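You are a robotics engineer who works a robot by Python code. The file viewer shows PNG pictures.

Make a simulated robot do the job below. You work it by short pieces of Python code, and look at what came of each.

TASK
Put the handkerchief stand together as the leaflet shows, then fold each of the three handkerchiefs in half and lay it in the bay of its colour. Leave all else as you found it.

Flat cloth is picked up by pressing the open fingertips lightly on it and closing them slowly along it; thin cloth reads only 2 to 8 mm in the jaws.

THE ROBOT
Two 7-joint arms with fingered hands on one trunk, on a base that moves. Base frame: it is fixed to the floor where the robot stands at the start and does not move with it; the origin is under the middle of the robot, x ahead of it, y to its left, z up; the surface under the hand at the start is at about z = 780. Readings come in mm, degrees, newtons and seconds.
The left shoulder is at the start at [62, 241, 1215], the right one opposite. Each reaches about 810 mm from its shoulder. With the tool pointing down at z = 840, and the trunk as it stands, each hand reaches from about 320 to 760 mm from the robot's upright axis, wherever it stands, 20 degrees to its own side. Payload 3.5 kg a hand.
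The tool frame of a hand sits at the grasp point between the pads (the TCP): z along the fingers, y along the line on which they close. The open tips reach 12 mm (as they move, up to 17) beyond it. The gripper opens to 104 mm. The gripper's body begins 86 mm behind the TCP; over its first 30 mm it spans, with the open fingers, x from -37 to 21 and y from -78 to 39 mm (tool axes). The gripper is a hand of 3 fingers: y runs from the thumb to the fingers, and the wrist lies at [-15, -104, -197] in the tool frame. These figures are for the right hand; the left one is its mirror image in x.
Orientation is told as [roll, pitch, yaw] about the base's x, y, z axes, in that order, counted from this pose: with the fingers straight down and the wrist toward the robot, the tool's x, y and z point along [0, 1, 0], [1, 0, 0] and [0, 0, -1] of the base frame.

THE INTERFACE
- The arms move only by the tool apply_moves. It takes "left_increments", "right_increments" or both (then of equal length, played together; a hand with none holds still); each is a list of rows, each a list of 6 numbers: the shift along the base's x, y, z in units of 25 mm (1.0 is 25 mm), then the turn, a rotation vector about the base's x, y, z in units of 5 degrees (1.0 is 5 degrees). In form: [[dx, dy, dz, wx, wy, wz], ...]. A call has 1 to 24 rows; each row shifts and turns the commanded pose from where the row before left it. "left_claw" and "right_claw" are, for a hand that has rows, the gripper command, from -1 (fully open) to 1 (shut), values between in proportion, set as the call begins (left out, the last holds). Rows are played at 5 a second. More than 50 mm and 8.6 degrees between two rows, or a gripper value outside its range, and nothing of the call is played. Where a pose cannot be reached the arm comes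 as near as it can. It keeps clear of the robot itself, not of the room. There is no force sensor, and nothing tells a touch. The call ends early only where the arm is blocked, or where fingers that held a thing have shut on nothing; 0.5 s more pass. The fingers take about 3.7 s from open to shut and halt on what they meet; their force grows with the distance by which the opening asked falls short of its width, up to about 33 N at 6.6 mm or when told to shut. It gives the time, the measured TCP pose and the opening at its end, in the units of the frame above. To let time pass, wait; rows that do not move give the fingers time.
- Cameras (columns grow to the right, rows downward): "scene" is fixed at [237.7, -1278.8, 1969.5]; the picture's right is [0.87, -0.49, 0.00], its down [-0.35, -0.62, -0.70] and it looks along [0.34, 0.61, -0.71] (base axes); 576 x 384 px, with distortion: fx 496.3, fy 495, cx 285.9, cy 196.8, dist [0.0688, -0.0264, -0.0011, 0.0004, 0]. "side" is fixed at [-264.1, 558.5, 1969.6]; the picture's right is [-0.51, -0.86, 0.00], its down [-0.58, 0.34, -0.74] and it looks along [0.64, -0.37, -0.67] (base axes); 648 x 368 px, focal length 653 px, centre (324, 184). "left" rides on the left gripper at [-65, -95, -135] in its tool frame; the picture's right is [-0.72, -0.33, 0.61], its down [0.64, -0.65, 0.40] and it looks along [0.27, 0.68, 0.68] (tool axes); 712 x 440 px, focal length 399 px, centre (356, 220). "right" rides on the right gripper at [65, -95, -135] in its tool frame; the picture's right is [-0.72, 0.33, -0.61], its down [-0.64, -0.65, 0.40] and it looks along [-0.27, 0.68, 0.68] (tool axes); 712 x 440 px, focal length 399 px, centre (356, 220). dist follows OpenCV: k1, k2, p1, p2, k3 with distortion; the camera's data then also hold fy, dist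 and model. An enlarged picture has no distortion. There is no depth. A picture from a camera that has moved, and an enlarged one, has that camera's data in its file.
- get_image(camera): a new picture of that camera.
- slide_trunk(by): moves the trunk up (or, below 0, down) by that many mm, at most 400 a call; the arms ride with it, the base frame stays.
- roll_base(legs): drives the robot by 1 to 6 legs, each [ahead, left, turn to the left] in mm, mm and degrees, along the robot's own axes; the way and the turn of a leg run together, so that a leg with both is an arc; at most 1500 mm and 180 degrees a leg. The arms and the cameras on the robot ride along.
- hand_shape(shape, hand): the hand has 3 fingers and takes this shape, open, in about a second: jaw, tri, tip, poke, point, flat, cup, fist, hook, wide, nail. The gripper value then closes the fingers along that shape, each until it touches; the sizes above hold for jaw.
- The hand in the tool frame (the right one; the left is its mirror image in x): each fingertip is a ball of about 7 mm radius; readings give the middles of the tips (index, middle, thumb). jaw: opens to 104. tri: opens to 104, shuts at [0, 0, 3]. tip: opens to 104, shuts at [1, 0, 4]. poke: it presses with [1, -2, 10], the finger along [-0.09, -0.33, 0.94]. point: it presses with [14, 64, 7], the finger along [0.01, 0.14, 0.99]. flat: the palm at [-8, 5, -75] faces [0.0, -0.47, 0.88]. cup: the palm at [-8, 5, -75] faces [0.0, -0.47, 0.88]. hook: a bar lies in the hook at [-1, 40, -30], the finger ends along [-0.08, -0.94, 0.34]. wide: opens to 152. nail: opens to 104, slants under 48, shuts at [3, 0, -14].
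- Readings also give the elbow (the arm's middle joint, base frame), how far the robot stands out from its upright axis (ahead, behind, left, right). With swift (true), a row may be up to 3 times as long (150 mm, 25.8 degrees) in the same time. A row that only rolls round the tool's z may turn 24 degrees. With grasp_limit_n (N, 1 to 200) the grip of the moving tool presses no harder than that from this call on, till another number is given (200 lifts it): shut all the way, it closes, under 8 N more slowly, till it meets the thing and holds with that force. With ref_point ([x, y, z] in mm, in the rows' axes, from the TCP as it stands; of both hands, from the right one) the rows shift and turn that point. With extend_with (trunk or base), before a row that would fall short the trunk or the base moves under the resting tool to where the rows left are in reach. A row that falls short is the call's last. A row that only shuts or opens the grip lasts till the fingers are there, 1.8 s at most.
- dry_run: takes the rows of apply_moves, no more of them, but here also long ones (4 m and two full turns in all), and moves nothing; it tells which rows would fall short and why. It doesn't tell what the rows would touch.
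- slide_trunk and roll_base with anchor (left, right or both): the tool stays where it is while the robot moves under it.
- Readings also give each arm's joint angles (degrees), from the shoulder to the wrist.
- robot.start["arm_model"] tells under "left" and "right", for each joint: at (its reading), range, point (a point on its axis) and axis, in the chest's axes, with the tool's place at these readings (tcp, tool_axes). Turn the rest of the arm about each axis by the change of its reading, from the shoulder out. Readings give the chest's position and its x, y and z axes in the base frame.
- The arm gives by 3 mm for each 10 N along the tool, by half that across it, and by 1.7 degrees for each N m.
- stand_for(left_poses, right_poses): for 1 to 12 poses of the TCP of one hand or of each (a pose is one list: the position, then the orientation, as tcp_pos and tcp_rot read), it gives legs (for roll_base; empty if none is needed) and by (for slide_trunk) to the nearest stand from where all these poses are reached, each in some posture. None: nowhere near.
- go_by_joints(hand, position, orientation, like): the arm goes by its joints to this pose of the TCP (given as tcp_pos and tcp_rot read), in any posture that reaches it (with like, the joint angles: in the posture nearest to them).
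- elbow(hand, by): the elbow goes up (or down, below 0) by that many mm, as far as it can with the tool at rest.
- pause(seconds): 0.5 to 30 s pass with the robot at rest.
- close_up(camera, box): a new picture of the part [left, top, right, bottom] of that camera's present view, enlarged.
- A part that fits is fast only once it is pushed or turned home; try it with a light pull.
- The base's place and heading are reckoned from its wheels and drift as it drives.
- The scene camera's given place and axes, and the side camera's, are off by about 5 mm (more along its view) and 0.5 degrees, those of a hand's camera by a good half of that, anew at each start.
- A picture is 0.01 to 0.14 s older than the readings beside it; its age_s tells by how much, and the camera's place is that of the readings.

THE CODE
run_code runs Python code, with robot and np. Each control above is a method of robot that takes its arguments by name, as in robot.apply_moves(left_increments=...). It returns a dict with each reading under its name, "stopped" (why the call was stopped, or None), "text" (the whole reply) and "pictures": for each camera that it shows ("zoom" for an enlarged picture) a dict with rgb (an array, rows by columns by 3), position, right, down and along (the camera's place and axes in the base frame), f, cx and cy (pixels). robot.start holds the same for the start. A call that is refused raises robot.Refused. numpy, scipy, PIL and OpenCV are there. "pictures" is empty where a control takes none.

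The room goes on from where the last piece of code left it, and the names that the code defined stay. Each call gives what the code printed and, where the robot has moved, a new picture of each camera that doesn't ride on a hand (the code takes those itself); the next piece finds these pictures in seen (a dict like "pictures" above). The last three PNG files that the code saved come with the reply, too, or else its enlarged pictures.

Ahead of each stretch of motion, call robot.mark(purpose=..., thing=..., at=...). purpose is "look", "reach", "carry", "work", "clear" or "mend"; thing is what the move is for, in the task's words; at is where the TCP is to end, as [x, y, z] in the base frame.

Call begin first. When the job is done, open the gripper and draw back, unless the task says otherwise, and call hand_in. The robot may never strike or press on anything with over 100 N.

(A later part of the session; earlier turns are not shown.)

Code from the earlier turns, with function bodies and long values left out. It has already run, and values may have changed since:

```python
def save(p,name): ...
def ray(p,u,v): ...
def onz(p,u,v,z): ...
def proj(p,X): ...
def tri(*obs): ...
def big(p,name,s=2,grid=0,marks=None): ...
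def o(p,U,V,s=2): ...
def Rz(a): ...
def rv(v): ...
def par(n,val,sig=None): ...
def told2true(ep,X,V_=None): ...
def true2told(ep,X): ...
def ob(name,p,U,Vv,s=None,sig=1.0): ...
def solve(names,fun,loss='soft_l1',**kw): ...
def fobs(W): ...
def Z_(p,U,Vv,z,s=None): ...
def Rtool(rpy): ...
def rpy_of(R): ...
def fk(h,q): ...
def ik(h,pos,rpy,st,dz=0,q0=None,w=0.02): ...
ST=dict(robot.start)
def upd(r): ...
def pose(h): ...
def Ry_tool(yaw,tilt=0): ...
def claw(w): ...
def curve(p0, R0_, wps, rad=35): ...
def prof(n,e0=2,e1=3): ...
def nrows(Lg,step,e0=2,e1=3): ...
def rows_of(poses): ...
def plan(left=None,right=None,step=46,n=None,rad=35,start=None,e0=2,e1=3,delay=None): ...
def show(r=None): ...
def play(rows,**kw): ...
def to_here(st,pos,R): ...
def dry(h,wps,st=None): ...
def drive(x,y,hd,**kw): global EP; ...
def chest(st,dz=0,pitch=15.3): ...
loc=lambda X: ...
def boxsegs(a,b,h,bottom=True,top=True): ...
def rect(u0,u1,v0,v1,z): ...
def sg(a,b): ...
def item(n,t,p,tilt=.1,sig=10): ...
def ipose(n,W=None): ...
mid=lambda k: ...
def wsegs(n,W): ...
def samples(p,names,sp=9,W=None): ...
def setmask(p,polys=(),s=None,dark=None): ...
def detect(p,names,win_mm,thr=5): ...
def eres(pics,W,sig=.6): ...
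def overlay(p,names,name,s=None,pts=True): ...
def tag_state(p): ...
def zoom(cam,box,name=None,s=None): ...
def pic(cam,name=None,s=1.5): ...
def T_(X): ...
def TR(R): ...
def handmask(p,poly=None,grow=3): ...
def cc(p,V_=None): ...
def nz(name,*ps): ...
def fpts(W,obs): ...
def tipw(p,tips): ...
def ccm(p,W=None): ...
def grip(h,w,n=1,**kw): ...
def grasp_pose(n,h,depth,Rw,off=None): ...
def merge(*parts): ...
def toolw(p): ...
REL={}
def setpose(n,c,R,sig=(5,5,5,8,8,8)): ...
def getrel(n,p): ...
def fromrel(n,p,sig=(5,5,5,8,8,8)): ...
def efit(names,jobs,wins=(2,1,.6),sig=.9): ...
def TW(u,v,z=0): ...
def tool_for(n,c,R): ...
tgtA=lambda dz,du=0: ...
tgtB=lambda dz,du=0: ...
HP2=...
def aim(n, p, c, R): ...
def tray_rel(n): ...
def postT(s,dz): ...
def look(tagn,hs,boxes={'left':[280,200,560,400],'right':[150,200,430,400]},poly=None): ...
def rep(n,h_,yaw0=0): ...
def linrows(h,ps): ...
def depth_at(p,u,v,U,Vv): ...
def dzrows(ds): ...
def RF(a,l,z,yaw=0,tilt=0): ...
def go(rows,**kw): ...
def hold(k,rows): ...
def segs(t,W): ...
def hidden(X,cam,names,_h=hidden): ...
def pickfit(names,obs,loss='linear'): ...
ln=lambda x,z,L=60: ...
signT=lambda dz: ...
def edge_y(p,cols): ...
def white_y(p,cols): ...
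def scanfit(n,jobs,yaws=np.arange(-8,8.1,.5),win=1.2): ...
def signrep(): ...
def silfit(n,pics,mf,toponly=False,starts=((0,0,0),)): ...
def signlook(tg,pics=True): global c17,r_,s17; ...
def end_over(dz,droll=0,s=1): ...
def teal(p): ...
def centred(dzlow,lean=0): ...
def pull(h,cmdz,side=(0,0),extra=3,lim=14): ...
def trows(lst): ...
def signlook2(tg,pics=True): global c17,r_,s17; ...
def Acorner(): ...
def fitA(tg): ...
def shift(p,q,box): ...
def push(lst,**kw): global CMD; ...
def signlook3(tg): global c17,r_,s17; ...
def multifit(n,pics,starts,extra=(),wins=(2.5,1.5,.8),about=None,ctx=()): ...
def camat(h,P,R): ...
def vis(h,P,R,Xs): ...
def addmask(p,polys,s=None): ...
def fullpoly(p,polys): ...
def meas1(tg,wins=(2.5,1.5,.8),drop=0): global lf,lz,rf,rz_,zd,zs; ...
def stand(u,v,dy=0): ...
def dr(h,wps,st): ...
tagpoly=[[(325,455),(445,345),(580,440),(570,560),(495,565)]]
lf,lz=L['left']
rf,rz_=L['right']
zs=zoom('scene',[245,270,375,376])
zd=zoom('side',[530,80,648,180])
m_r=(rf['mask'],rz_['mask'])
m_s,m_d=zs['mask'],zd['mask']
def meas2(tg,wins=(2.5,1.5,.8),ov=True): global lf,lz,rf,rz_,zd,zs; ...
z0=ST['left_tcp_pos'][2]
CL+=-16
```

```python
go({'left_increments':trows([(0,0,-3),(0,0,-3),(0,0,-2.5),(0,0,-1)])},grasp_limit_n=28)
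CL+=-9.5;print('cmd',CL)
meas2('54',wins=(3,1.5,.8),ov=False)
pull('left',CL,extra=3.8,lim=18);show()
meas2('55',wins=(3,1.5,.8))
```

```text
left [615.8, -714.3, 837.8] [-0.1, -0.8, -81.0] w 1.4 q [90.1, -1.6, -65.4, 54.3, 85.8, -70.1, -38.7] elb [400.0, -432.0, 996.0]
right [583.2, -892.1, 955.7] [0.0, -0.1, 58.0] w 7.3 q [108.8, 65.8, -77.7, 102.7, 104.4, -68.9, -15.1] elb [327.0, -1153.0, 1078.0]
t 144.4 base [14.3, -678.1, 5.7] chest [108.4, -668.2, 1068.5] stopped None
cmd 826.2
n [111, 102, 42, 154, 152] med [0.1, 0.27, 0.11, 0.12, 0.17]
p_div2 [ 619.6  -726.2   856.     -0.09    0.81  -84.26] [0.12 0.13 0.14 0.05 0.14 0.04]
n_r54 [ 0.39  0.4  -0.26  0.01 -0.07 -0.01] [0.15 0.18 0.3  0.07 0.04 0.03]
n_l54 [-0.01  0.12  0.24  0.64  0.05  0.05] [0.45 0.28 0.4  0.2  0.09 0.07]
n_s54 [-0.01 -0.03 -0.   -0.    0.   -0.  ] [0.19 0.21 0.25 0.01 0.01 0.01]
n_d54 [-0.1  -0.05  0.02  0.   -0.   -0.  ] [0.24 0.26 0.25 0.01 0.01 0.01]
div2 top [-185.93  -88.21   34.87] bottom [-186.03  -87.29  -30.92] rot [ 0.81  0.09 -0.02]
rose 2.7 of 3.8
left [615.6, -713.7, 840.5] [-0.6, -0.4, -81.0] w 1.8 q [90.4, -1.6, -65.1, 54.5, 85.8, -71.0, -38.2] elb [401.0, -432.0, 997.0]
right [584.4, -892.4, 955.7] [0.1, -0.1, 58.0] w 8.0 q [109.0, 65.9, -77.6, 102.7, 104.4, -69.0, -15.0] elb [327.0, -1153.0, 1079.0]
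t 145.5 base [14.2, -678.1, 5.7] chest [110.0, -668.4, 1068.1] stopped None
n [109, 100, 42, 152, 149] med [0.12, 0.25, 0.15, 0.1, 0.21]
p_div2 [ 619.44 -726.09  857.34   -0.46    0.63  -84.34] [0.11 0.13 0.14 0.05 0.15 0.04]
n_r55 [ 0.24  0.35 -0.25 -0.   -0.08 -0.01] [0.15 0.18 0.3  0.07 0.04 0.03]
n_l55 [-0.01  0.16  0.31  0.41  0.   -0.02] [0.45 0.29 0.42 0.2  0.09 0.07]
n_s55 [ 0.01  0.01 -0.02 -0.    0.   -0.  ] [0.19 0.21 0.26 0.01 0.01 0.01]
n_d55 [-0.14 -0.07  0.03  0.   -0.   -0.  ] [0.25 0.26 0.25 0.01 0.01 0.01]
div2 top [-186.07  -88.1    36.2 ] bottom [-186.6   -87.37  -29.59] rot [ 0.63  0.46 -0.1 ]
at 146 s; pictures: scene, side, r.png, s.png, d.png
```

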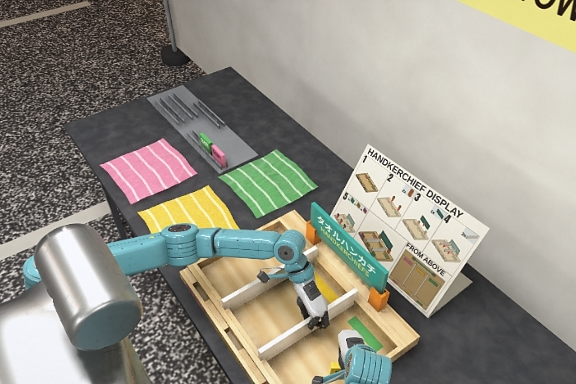

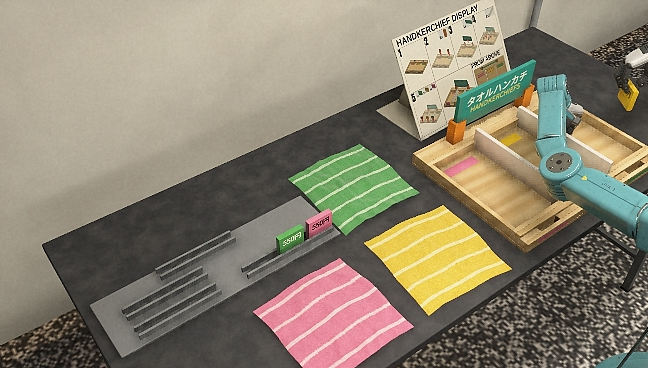

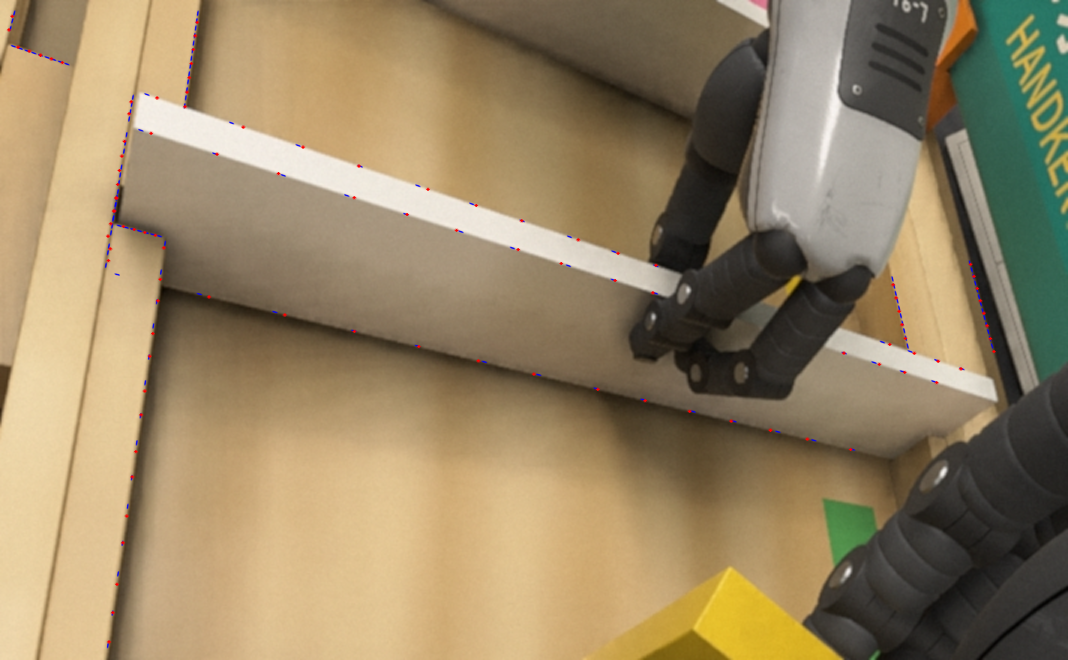

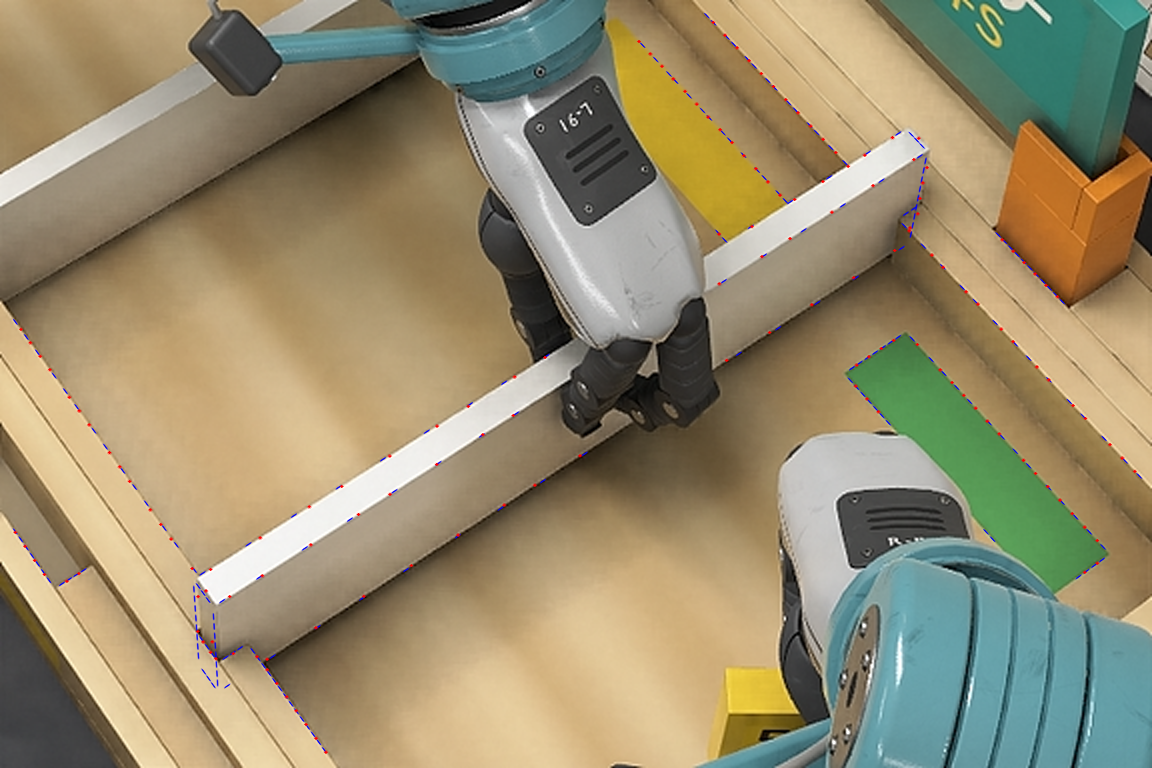

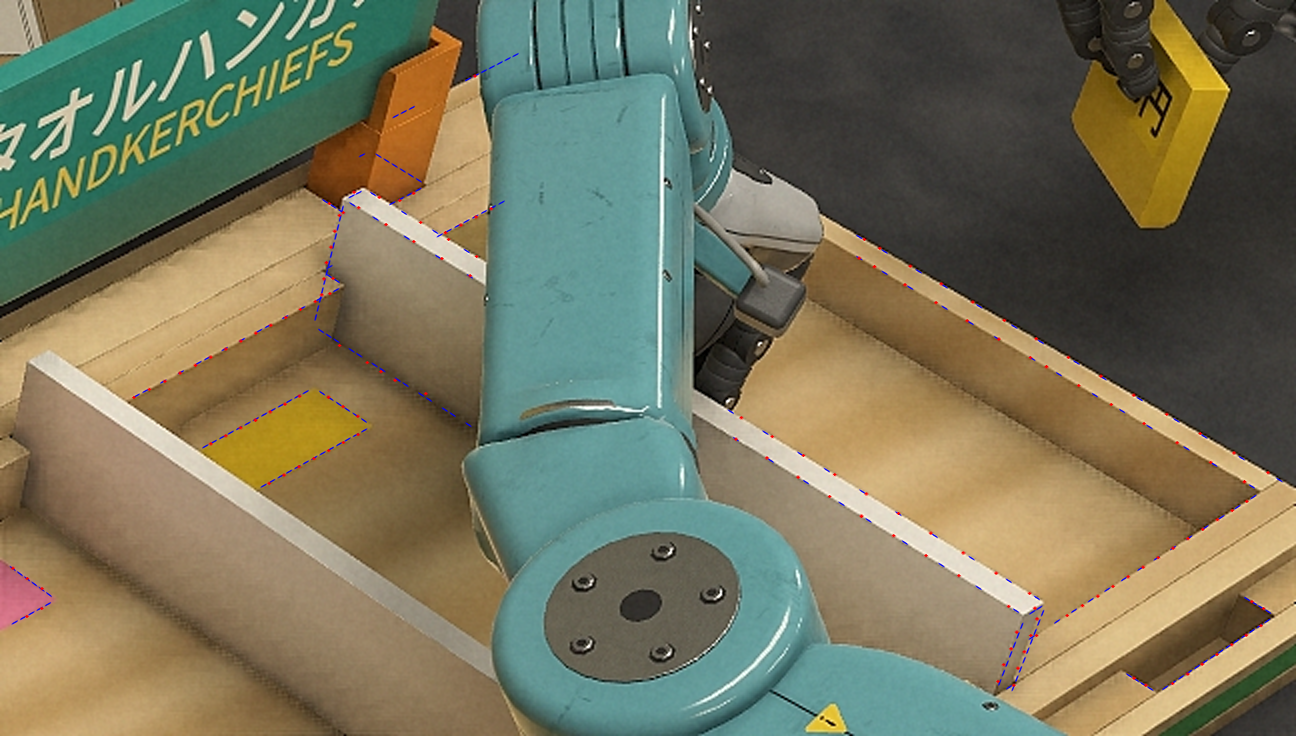

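```python
CL=837.8+3.8
go({'left_increments':dzrows([1.0,.8])});CL+=1.8;print('cmd',CL)
meas2('56',wins=(3,1.5,.8),ov=False)
```

```text
left [616.6, -713.6, 842.1] [-0.5, -0.5, -80.9] w 2.1 q [90.6, -1.6, -65.0, 54.3, 85.8, -71.1, -38.2] elb [401.0, -432.0, 999.0]
right [584.6, -892.5, 955.3] [0.1, -0.1, 58.0] w 8.0 q [108.9, 65.9, -77.7, 102.7, 104.4, -69.0, -15.1] elb [327.0, -1153.0, 1078.0]
t 146.2 base [14.3, -678.1, 5.7] chest [110.2, -668.5, 1068.1] stopped None
cmd 843.3999999999999
n [105, 99, 42, 155, 148] med [0.2, 0.22, 0.19, 0.09, 0.16]
p_div2 [ 620.28 -725.72  858.93   -1.05    0.22  -84.36] [0.1  0.13 0.14 0.05 0.15 0.04]
n_r56 [ 0.28  0.38 -0.26  0.   -0.08 -0.02] [0.15 0.18 0.3  0.07 0.04 0.03]
n_l56 [-0.01  0.17  0.41  0.26  0.01 -0.02] [0.45 0.31 0.45 0.21 0.09 0.07]
n_s56 [-0.01 -0.04  0.01 -0.    0.   -0.  ] [0.19 0.21 0.25 0.01 0.01 0.01]
n_d56 [-0.1  -0.05  0.02  0.   -0.   -0.  ] [0.24 0.26 0.25 0.01 0.01 0.01]
div2 top [-185.21  -87.81   37.8 ] bottom [-186.41  -87.56  -27.99] rot [ 0.22  1.05 -0.12]
at 146 s; pictures: scene, side, r.png
```

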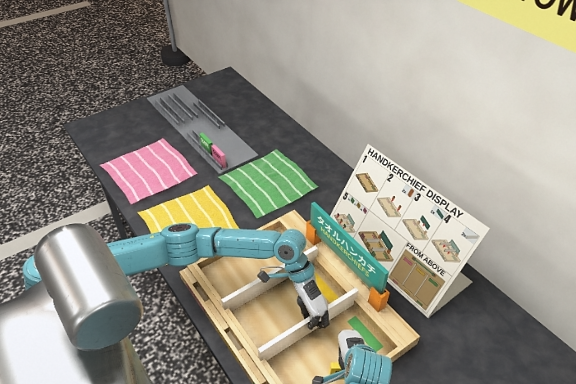

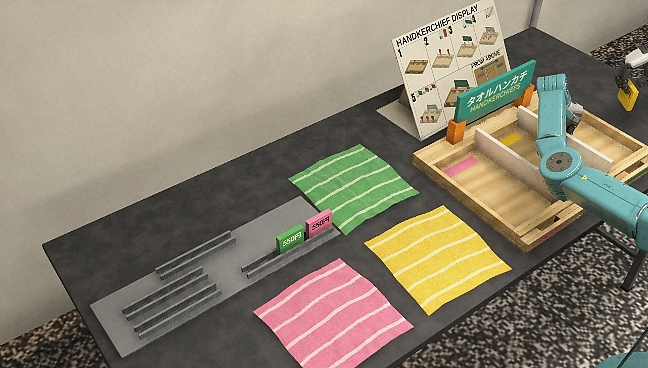

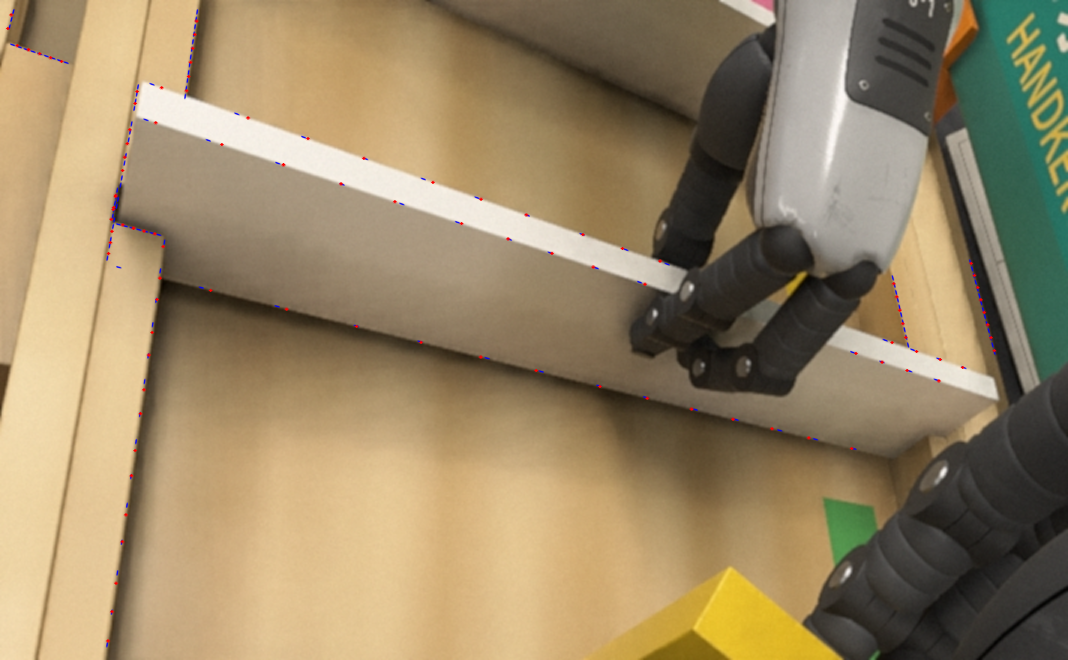

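```python
go({'left_increments':trows([(-.3,0,0,0,-1.3,0),(-.3,0,.3,0,-1.4,0),(-.2,0,.2,0,-1.3,0)])},grasp_limit_n=22);CL+=.5;print('cmd',CL)
meas2('57',wins=(5,3,1.5,.8),ov=False)
```

```text
left [615.5, -714.2, 843.1] [3.1, -0.8, -80.8] w 1.0 q [89.8, 0.7, -66.0, 60.8, 82.7, -68.7, -35.2] elb [400.0, -420.0, 994.0]
right [584.8, -892.5, 955.0] [0.1, -0.1, 58.0] w 8.0 q [108.9, 65.9, -77.7, 102.7, 104.4, -69.0, -15.1] elb [327.0, -1153.0, 1078.0]
t 147.3 base [14.3, -678.1, 5.7] chest [110.3, -668.5, 1068.2] stopped None
cmd 843.8999999999999
n [107, 99, 42, 153, 157] med [0.13, 0.27, 0.2, 0.1, 0.2]
p_div2 [ 619.65 -725.94  859.85   -0.87    0.3   -84.34] [0.11 0.13 0.13 0.05 0.14 0.04]
n_r57 [ 0.3   0.36 -0.21 -0.02 -0.09 -0.03] [0.15 0.18 0.29 0.07 0.04 0.04]
n_l57 [-0.01  0.15  0.5   0.19  0.02 -0.  ] [0.45 0.32 0.47 0.2  0.09 0.07]
n_s57 [-0.02 -0.05 -0.   -0.   -0.   -0.  ] [0.19 0.21 0.26 0.01 0.01 0.01]
n_d57 [-0.13 -0.07  0.02  0.   -0.   -0.  ] [0.25 0.26 0.25 0.01 0.01 0.01]
div2 top [-185.85  -87.96   38.72] bottom [-186.85  -87.62  -27.07] rot [ 0.3   0.87 -0.1 ]
at 147 s; pictures: scene, side, r.png
```

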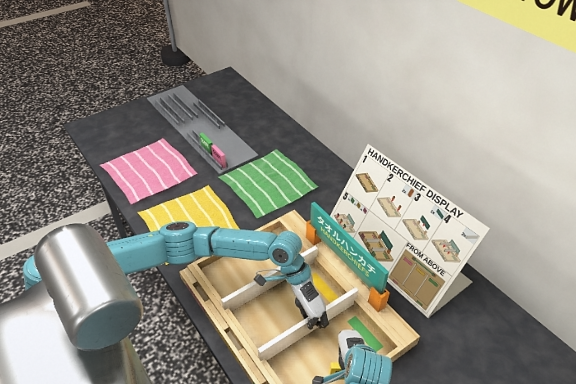

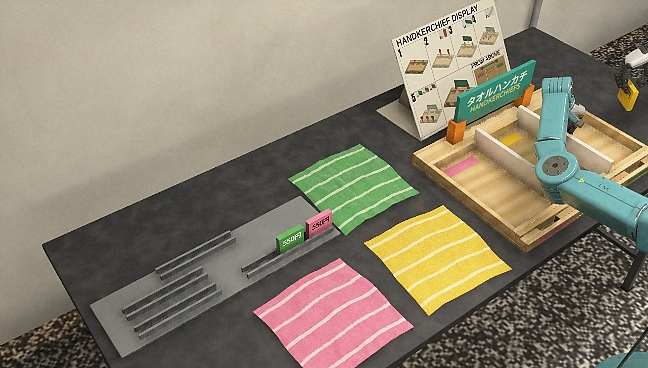

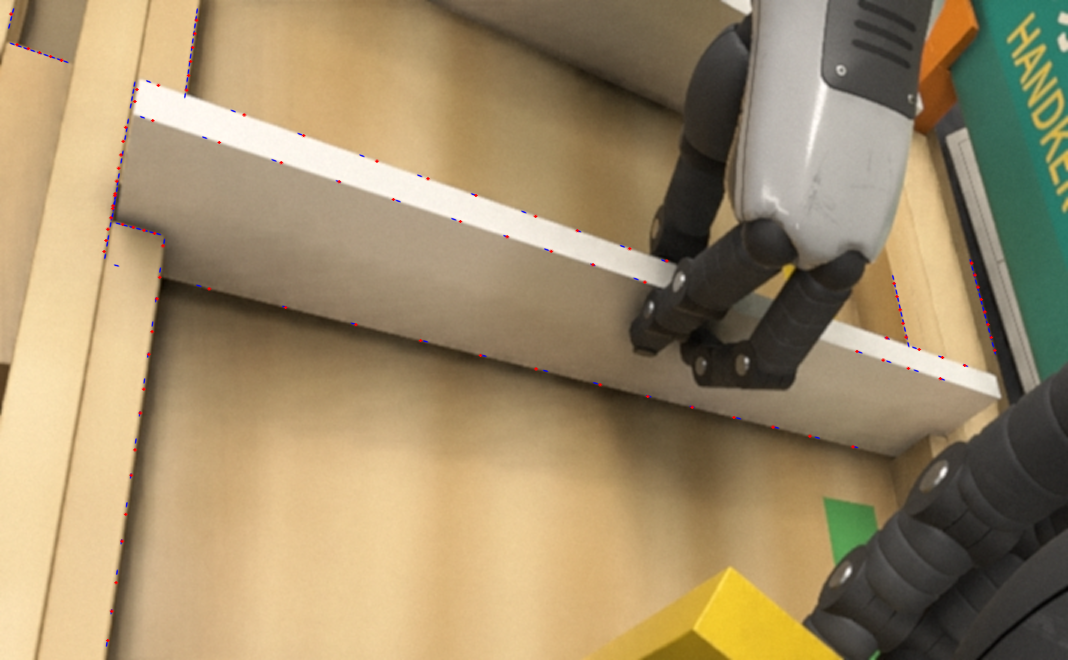

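```python
robot.mark(purpose='mend',thing='second divider',at=[float(x) for x in np.r_[ST['left_tcp_pos'][:2],872]])
go({'left_increments':trows([(.1,0,3),(.2,0,6),(.1,0,8),(0,0,7),(0,0,4),(0,0,1.5)])},grasp_limit_n=18);CL+=29.5;print('cmd',CL)
meas2('58',wins=(6,3,1.5,.8))
```

```text
left [616.8, -713.4, 873.4] [3.2, -0.9, -80.7] w 1.0 q [92.7, 0.4, -64.4, 60.7, 83.7, -71.4, -34.0] elb [403.0, -421.0, 1009.0]
right [584.9, -892.3, 954.9] [0.1, -0.1, 58.0] w 7.0 q [108.9, 65.9, -77.7, 102.7, 104.4, -69.0, -15.1] elb [327.0, -1153.0, 1078.0]
t 148.9 base [14.3, -678.1, 5.7] chest [110.4, -668.4, 1068.2] stopped None
cmd 873.3999999999999
n [101, 87, 42, 152, 161] med [0.12, 0.2, 0.19, 0.14, 0.14]
p_div2 [ 622.8  -725.47  889.48   -3.67    0.74  -84.52] [0.1  0.14 0.14 0.05 0.14 0.04]
n_r58 [ 0.31  0.33 -0.39  0.01 -0.07 -0.02] [0.16 0.18 0.3  0.07 0.05 0.04]
n_l58 [-0.01  0.33  0.25  0.24 -0.01 -0.06] [0.45 0.31 0.41 0.21 0.09 0.08]
n_s58 [-0.02 -0.11  0.01 -0.   -0.   -0.  ] [0.19 0.21 0.26 0.01 0.01 0.01]
n_d58 [-0.06 -0.04 -0.    0.    0.   -0.  ] [0.24 0.26 0.25 0.01 0.01 0.01]
div2 top [-182.67  -87.82   68.34] bottom [-186.88  -86.95    2.68] rot [ 0.75  3.67 -0.28]
at 149 s; pictures: scene, side, r.png, s.png, d.png
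```

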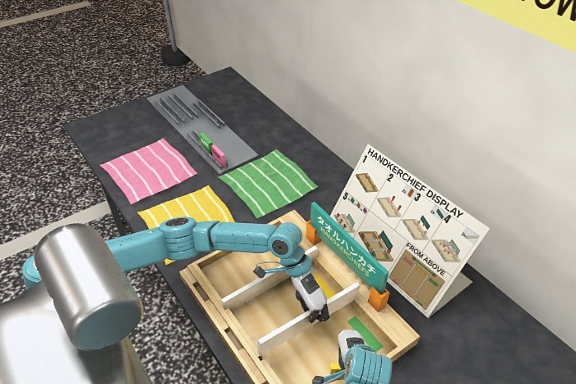

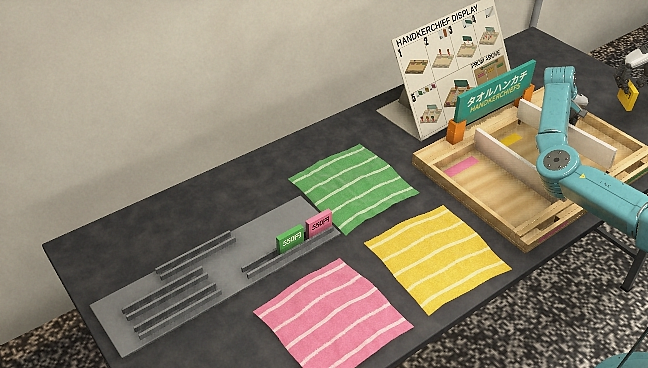

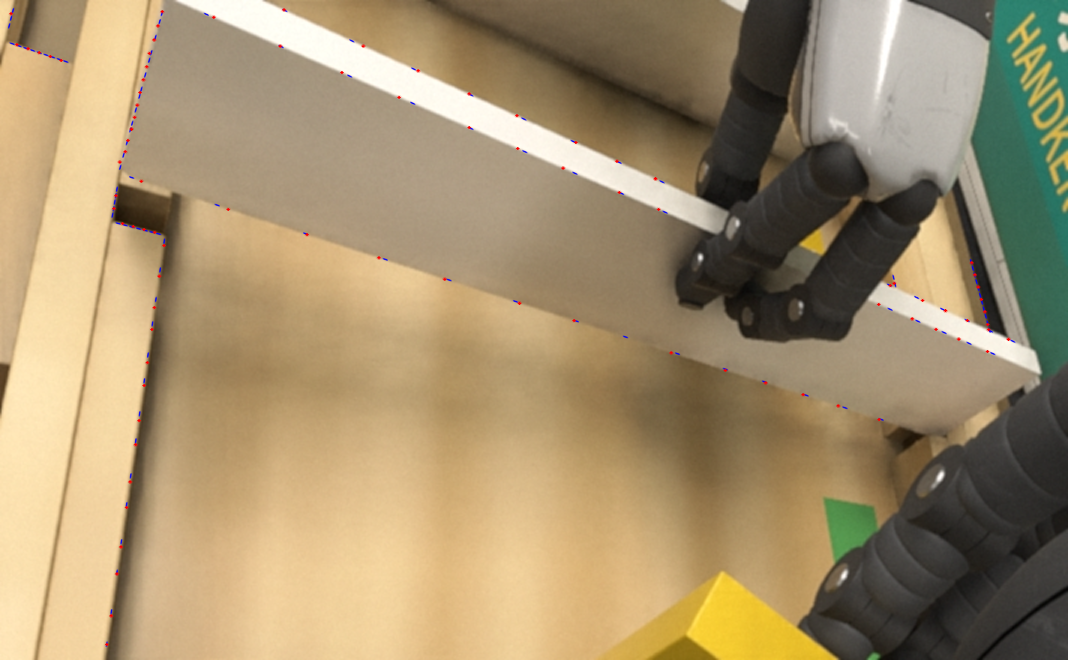

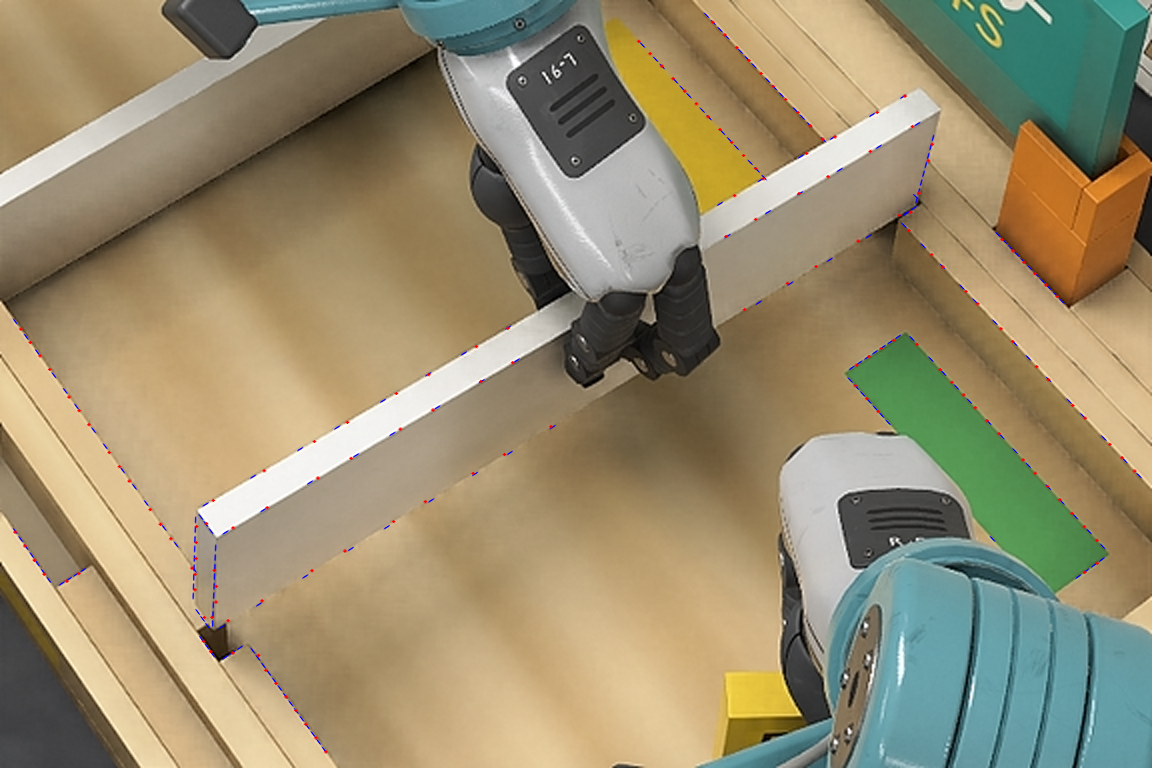

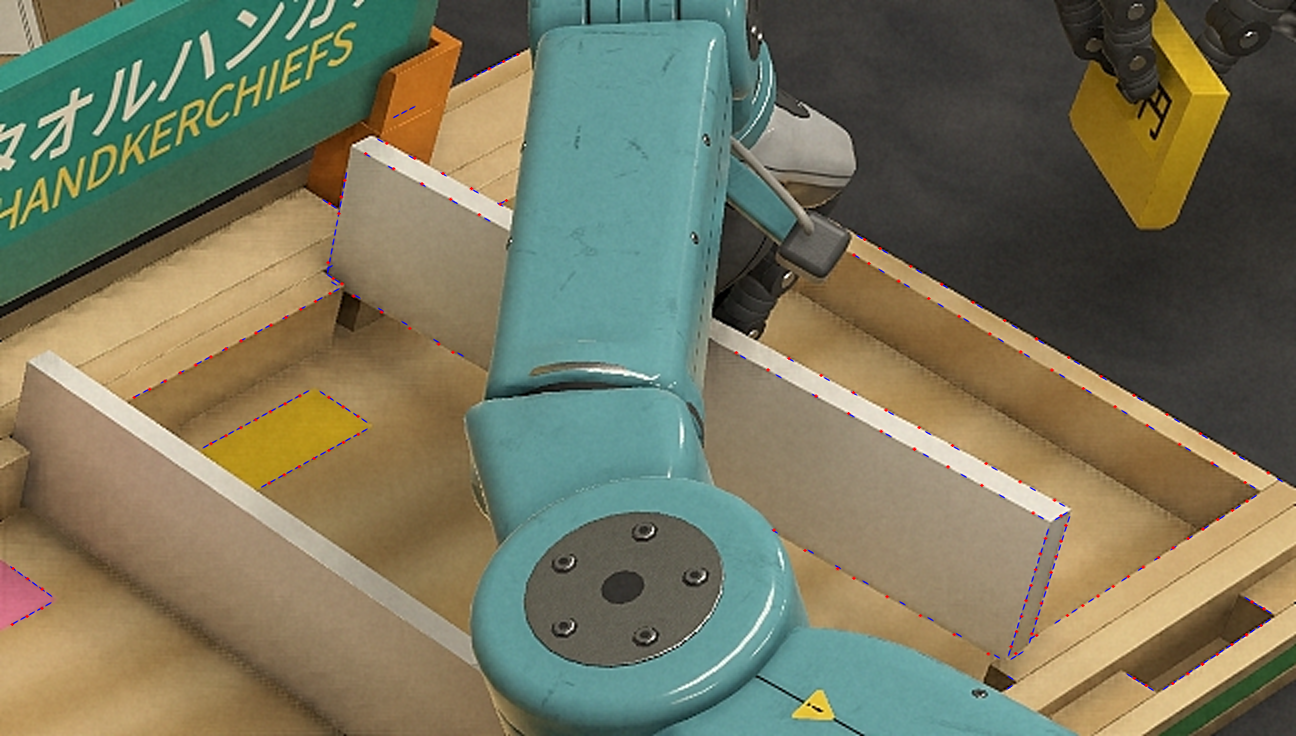

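```python
w=np.array([.12,.2,.24,.22,.14,.08])
go({'left_increments':trows([(-2.0*k,-.25*k,1*k,-.5*k,-3.6*k,.25*k) for k in w])});CL+=1;print('cmd',CL)
meas2('59',wins=(4,2.5,1.5,.8),ov=False)
```

```text
left [614.1, -714.1, 873.0] [6.8, -1.5, -80.6] w 1.4 q [91.6, 2.7, -65.4, 67.1, 80.3, -68.9, -31.0] elb [401.0, -409.0, 1003.0]
right [584.8, -892.3, 955.0] [0.1, -0.1, 58.0] w 7.0 q [108.9, 65.9, -77.7, 102.7, 104.4, -69.0, -15.1] elb [327.0, -1153.0, 1078.0]
t 150.6 base [14.3, -678.1, 5.7] chest [110.3, -668.4, 1068.1] stopped None
cmd 874.3999999999999
n [102, 87, 40, 150, 164] med [0.17, 0.18, 0.18, 0.11, 0.15]
p_div2 [ 620.31 -726.24  889.1    -3.13    0.44  -84.17] [0.1  0.14 0.14 0.05 0.14 0.04]
n_r59 [ 0.38  0.28 -0.48  0.02 -0.06 -0.03] [0.16 0.18 0.31 0.07 0.05 0.04]
n_l59 [0.02 0.01 0.59 0.29 0.04 0.02] [0.45 0.34 0.48 0.22 0.09 0.07]
n_s59 [-0.03 -0.06  0.02 -0.   -0.   -0.  ] [0.19 0.21 0.26 0.01 0.01 0.01]
n_d59 [-0.06 -0.03 -0.01  0.   -0.   -0.  ] [0.24 0.26 0.25 0.01 0.01 0.01]
div2 top [-185.23  -88.33   67.97] bottom [-188.82  -87.83    2.27] rot [0.44 3.13 0.07]
at 151 s; pictures: scene, side, r.png
```

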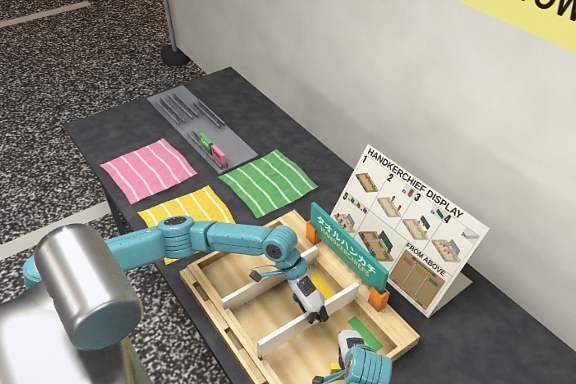

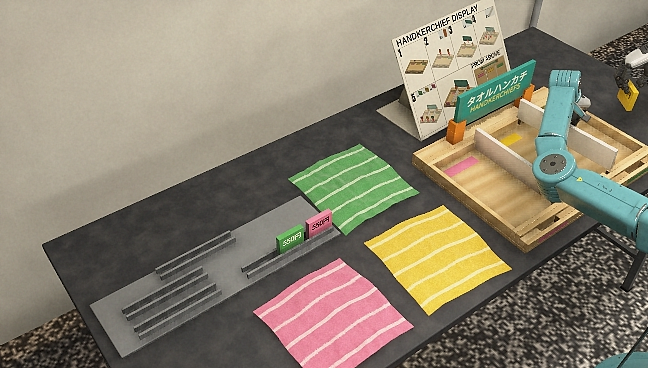

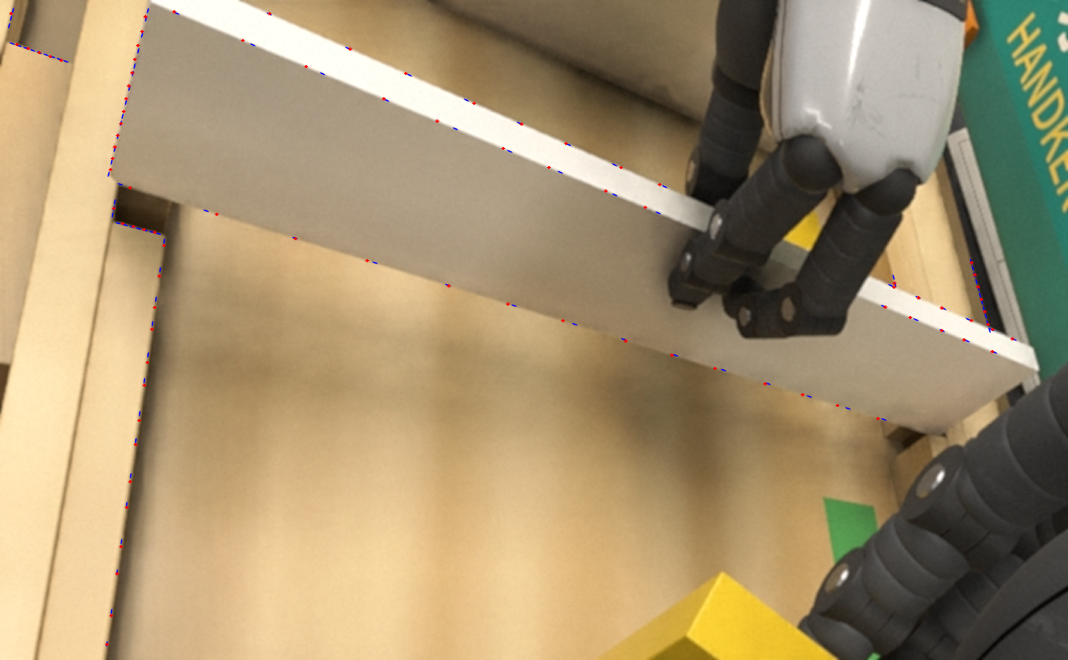

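```python
print(ST['left_fingertips'],REL['div2'])
z1=zoom('right',[330,130,450,204],'r.png',1.5)
z2=zoom('scene',[335,280,375,306],'s.png',2)
z3=zoom('side',[545,95,585,118],'d.png',2)
```

```text
[[-6.8, 4.2, 5.5], [11.9, 6.8, 3.1], [0.1, -16.3, 3.6]] (array([  4.45,  -4.64, -15.08]), array([[-0.08,  0.98,  0.17],
       [ 1.  ,  0.08,  0.03],
       [ 0.02,  0.17, -0.98]]))
at 151 s; pictures: r.png, s.png, d.png
```

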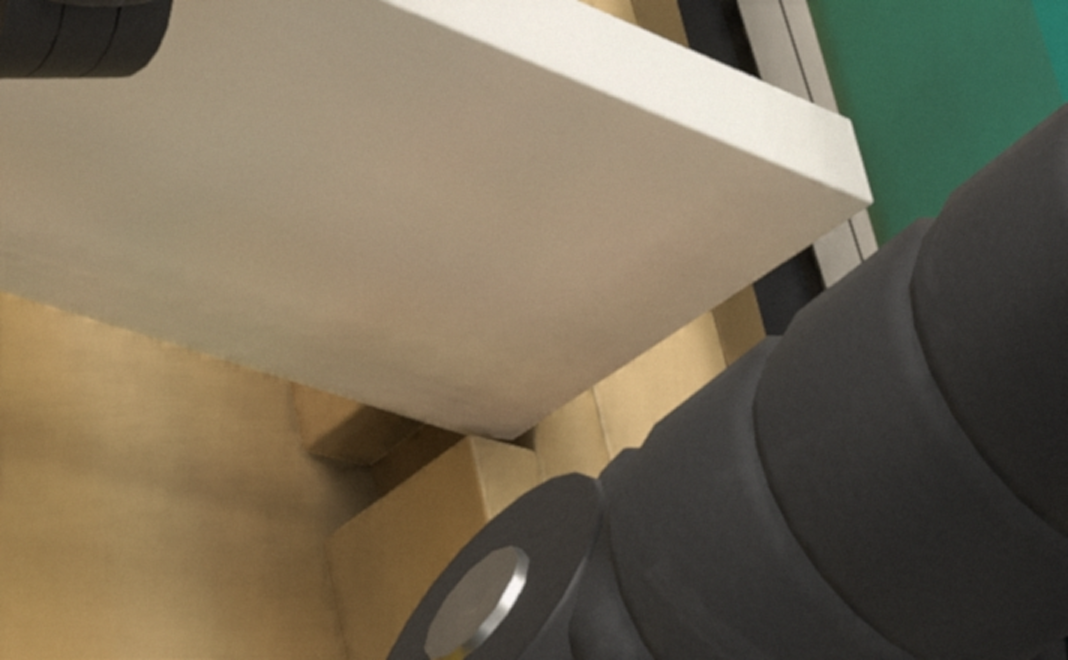

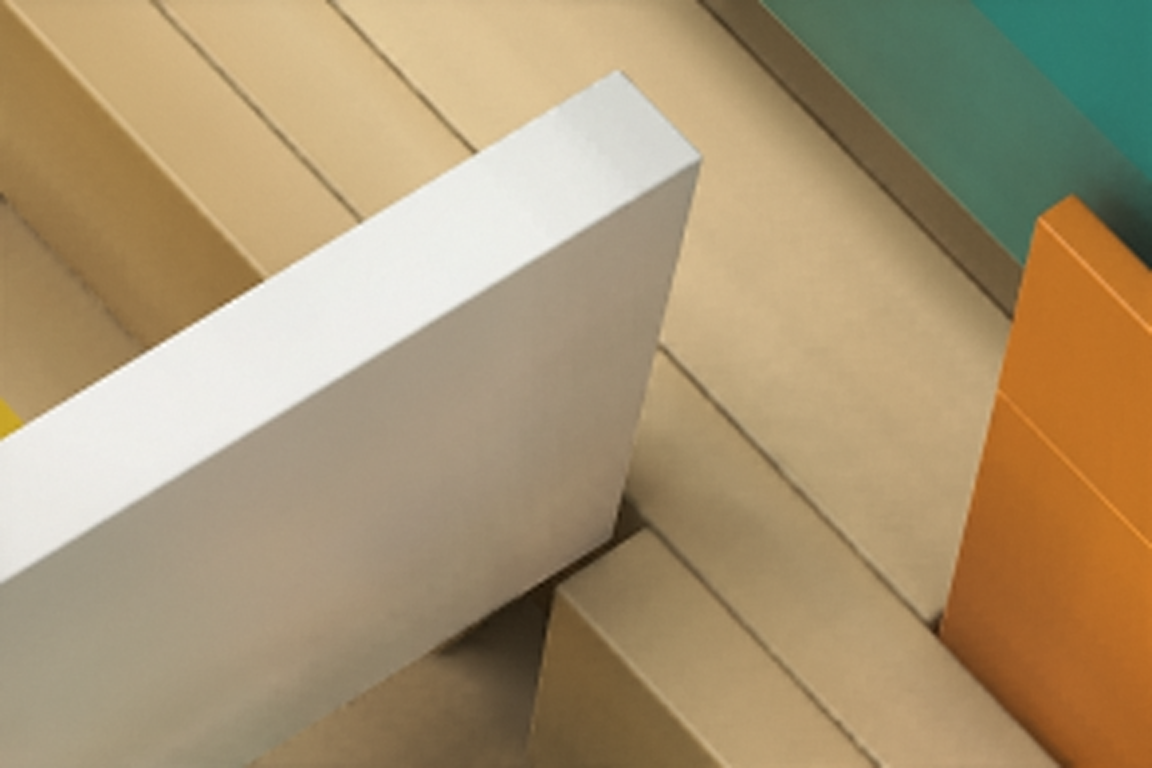

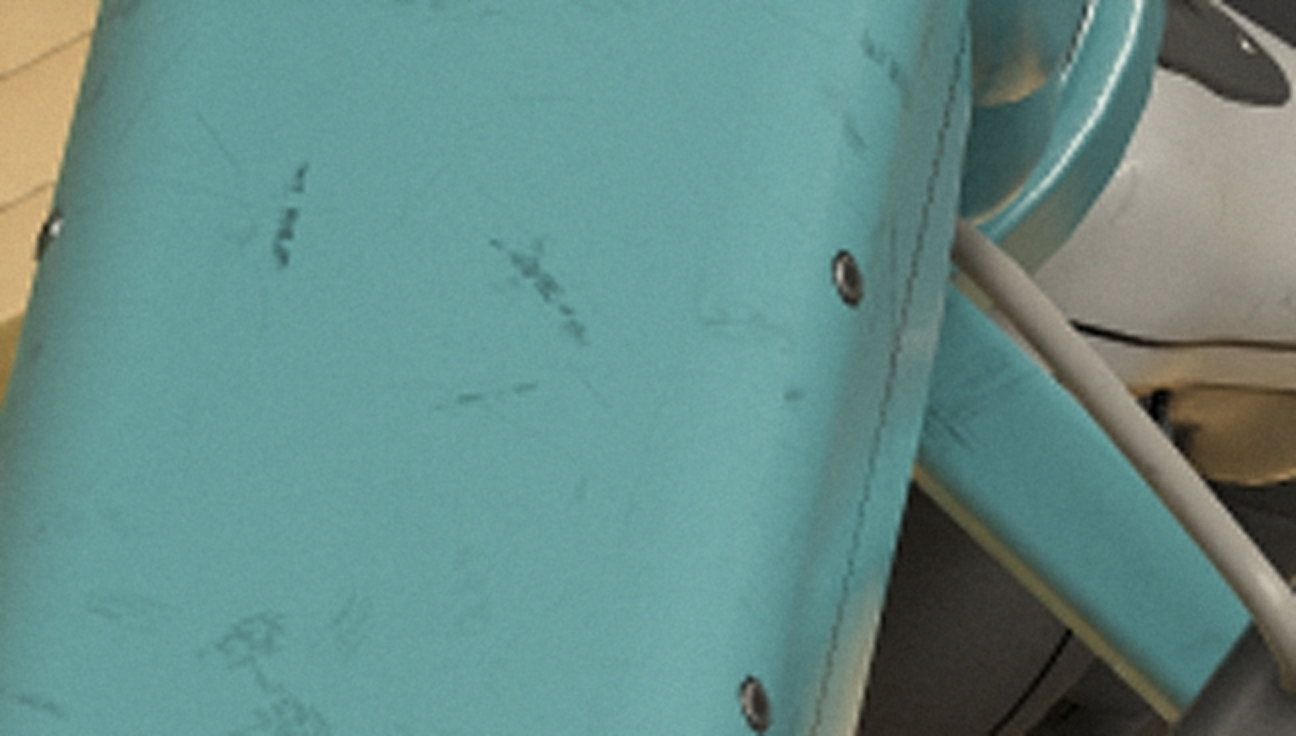

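```python
robot.mark(purpose='mend',thing='second divider',at=[float(x) for x in np.r_[ST['left_tcp_pos'][:2],838]])
go({'left_increments':trows([(.3,0,-2,0,.3,0),(.3,0,-3,0,.8,0),(0,0,-3.5,0,1.3,0),(0,0,-3.5,0,1.5,0),(0,0,-3.5,0,1.5,0),(0,0,-3,0,1.2,0),(0,0,-2,0,.6,0)])},grasp_limit_n=22);CL+=-20.5;print('cmd',CL)
meas2('60',wins=(7,4,2,.8),ov=False)
```

```text
left [616.4, -713.8, 855.8] [0.2, -1.2, -80.4] w 1.4 q [91.0, -0.8, -63.7, 56.8, 84.8, -71.6, -36.2] elb [401.0, -428.0, 1001.0]
right [584.8, -892.3, 954.9] [0.1, -0.1, 58.0] w 6.6 q [108.9, 65.8, -77.7, 102.7, 104.4, -69.0, -15.1] elb [328.0, -1153.0, 1078.0]
t 152.4 base [14.3, -678.1, 5.7] chest [110.3, -668.4, 1068.1] stopped None
cmd 853.8999999999999
n [105, 94, 42, 151, 137] med [0.16, 0.33, 0.2, 0.13, 0.13]
p_div2 [ 621.76 -725.25  871.4    -3.9     0.42  -83.65] [0.13 0.18 0.24 0.11 0.14 0.08]
n_r60 [ 0.26  0.21 -0.44  0.01 -0.05 -0.08] [0.15 0.18 0.31 0.07 0.04 0.04]
n_l60 [-0.05  0.94 -0.    0.11  1.27  0.09] [0.45 0.36 0.4  0.13 0.25 0.12]
n_s60 [-0.01  0.06  0.06  0.    0.   -0.  ] [0.19 0.21 0.26 0.01 0.01 0.01]
n_d60 [-0.1   0.    0.05  0.   -0.   -0.  ] [0.24 0.26 0.25 0.01 0.01 0.01]
div2 top [-183.68  -87.49   50.27] bottom [-188.17  -87.05  -15.38] rot [0.41 3.91 0.59]
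at 152 s; pictures: scene, side, r.png
```

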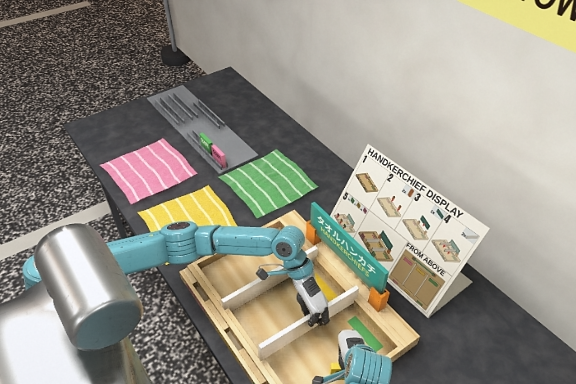

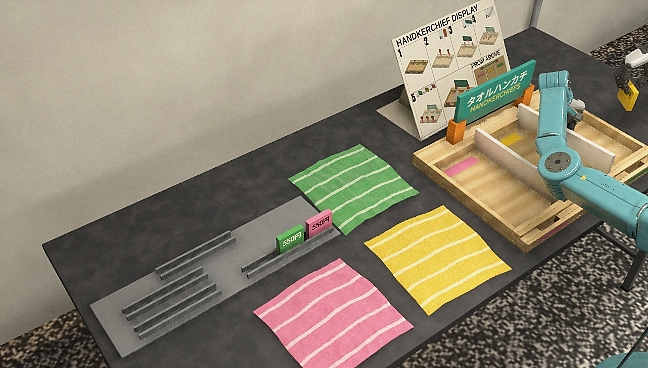

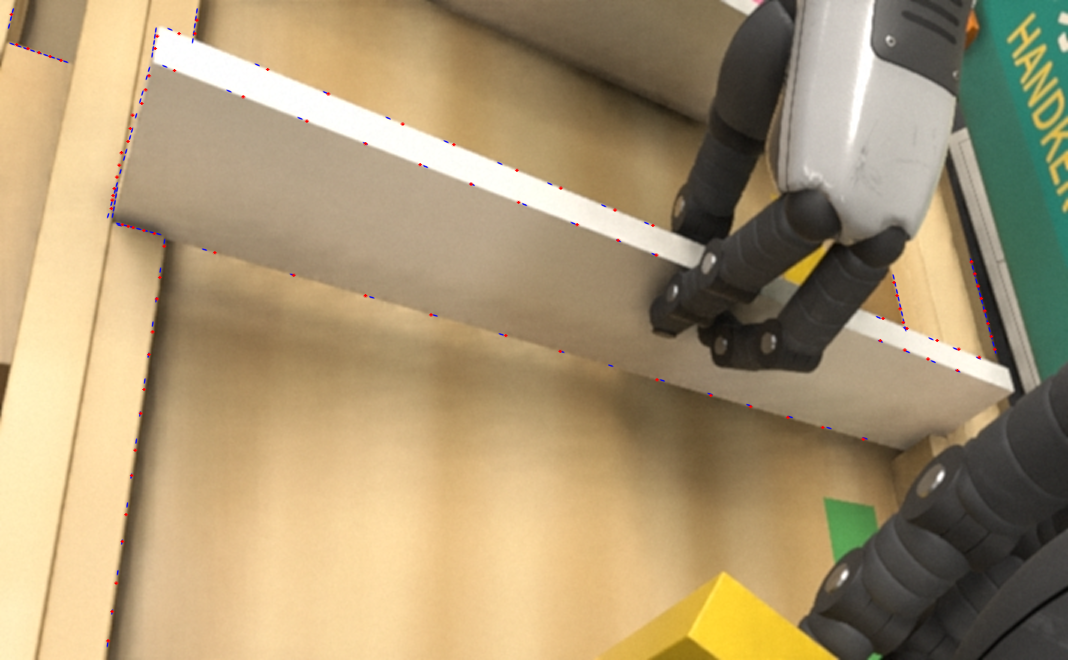

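```python
def ends(n='div2'):
    c,R=tray_rel(n);a=c+R@[0,155.8,-65.8];b=c+R@[0,-155.8,-65.8]
    return round(float(a[2]),1),round(float(b[2]),1)
import io,contextlib
def quiet(f,*a,**k):
    with contextlib.redirect_stdout(io.StringIO()): return f(*a,**k)
play({'left_increments':trows([(1.2,0,0,0,-.8,-.2),(.6,0,-1.5,0,-.8,-.2),(0,0,-2.5,0,-.6,0),(0,0,-2,0,0,0)])},grasp_limit_n=24);CL+=-6
quiet(meas2,'61',wins=(7,4,2,.8),ov=False);print('cmd',round(CL,1),'tcp',ST['left_tcp_pos'],'ends back/front',ends());rep('div2',65.8,-90)
```

```text
cmd 847.9 tcp [616.5, -713.9, 850.7] ends back/front (-28.7, -10.0)
div2 top [-183.14  -88.33   46.32] bottom [-187.1   -87.44  -19.36] rot [0.78 3.45 0.06]
at 154 s; pictures: scene, side, r.png
```

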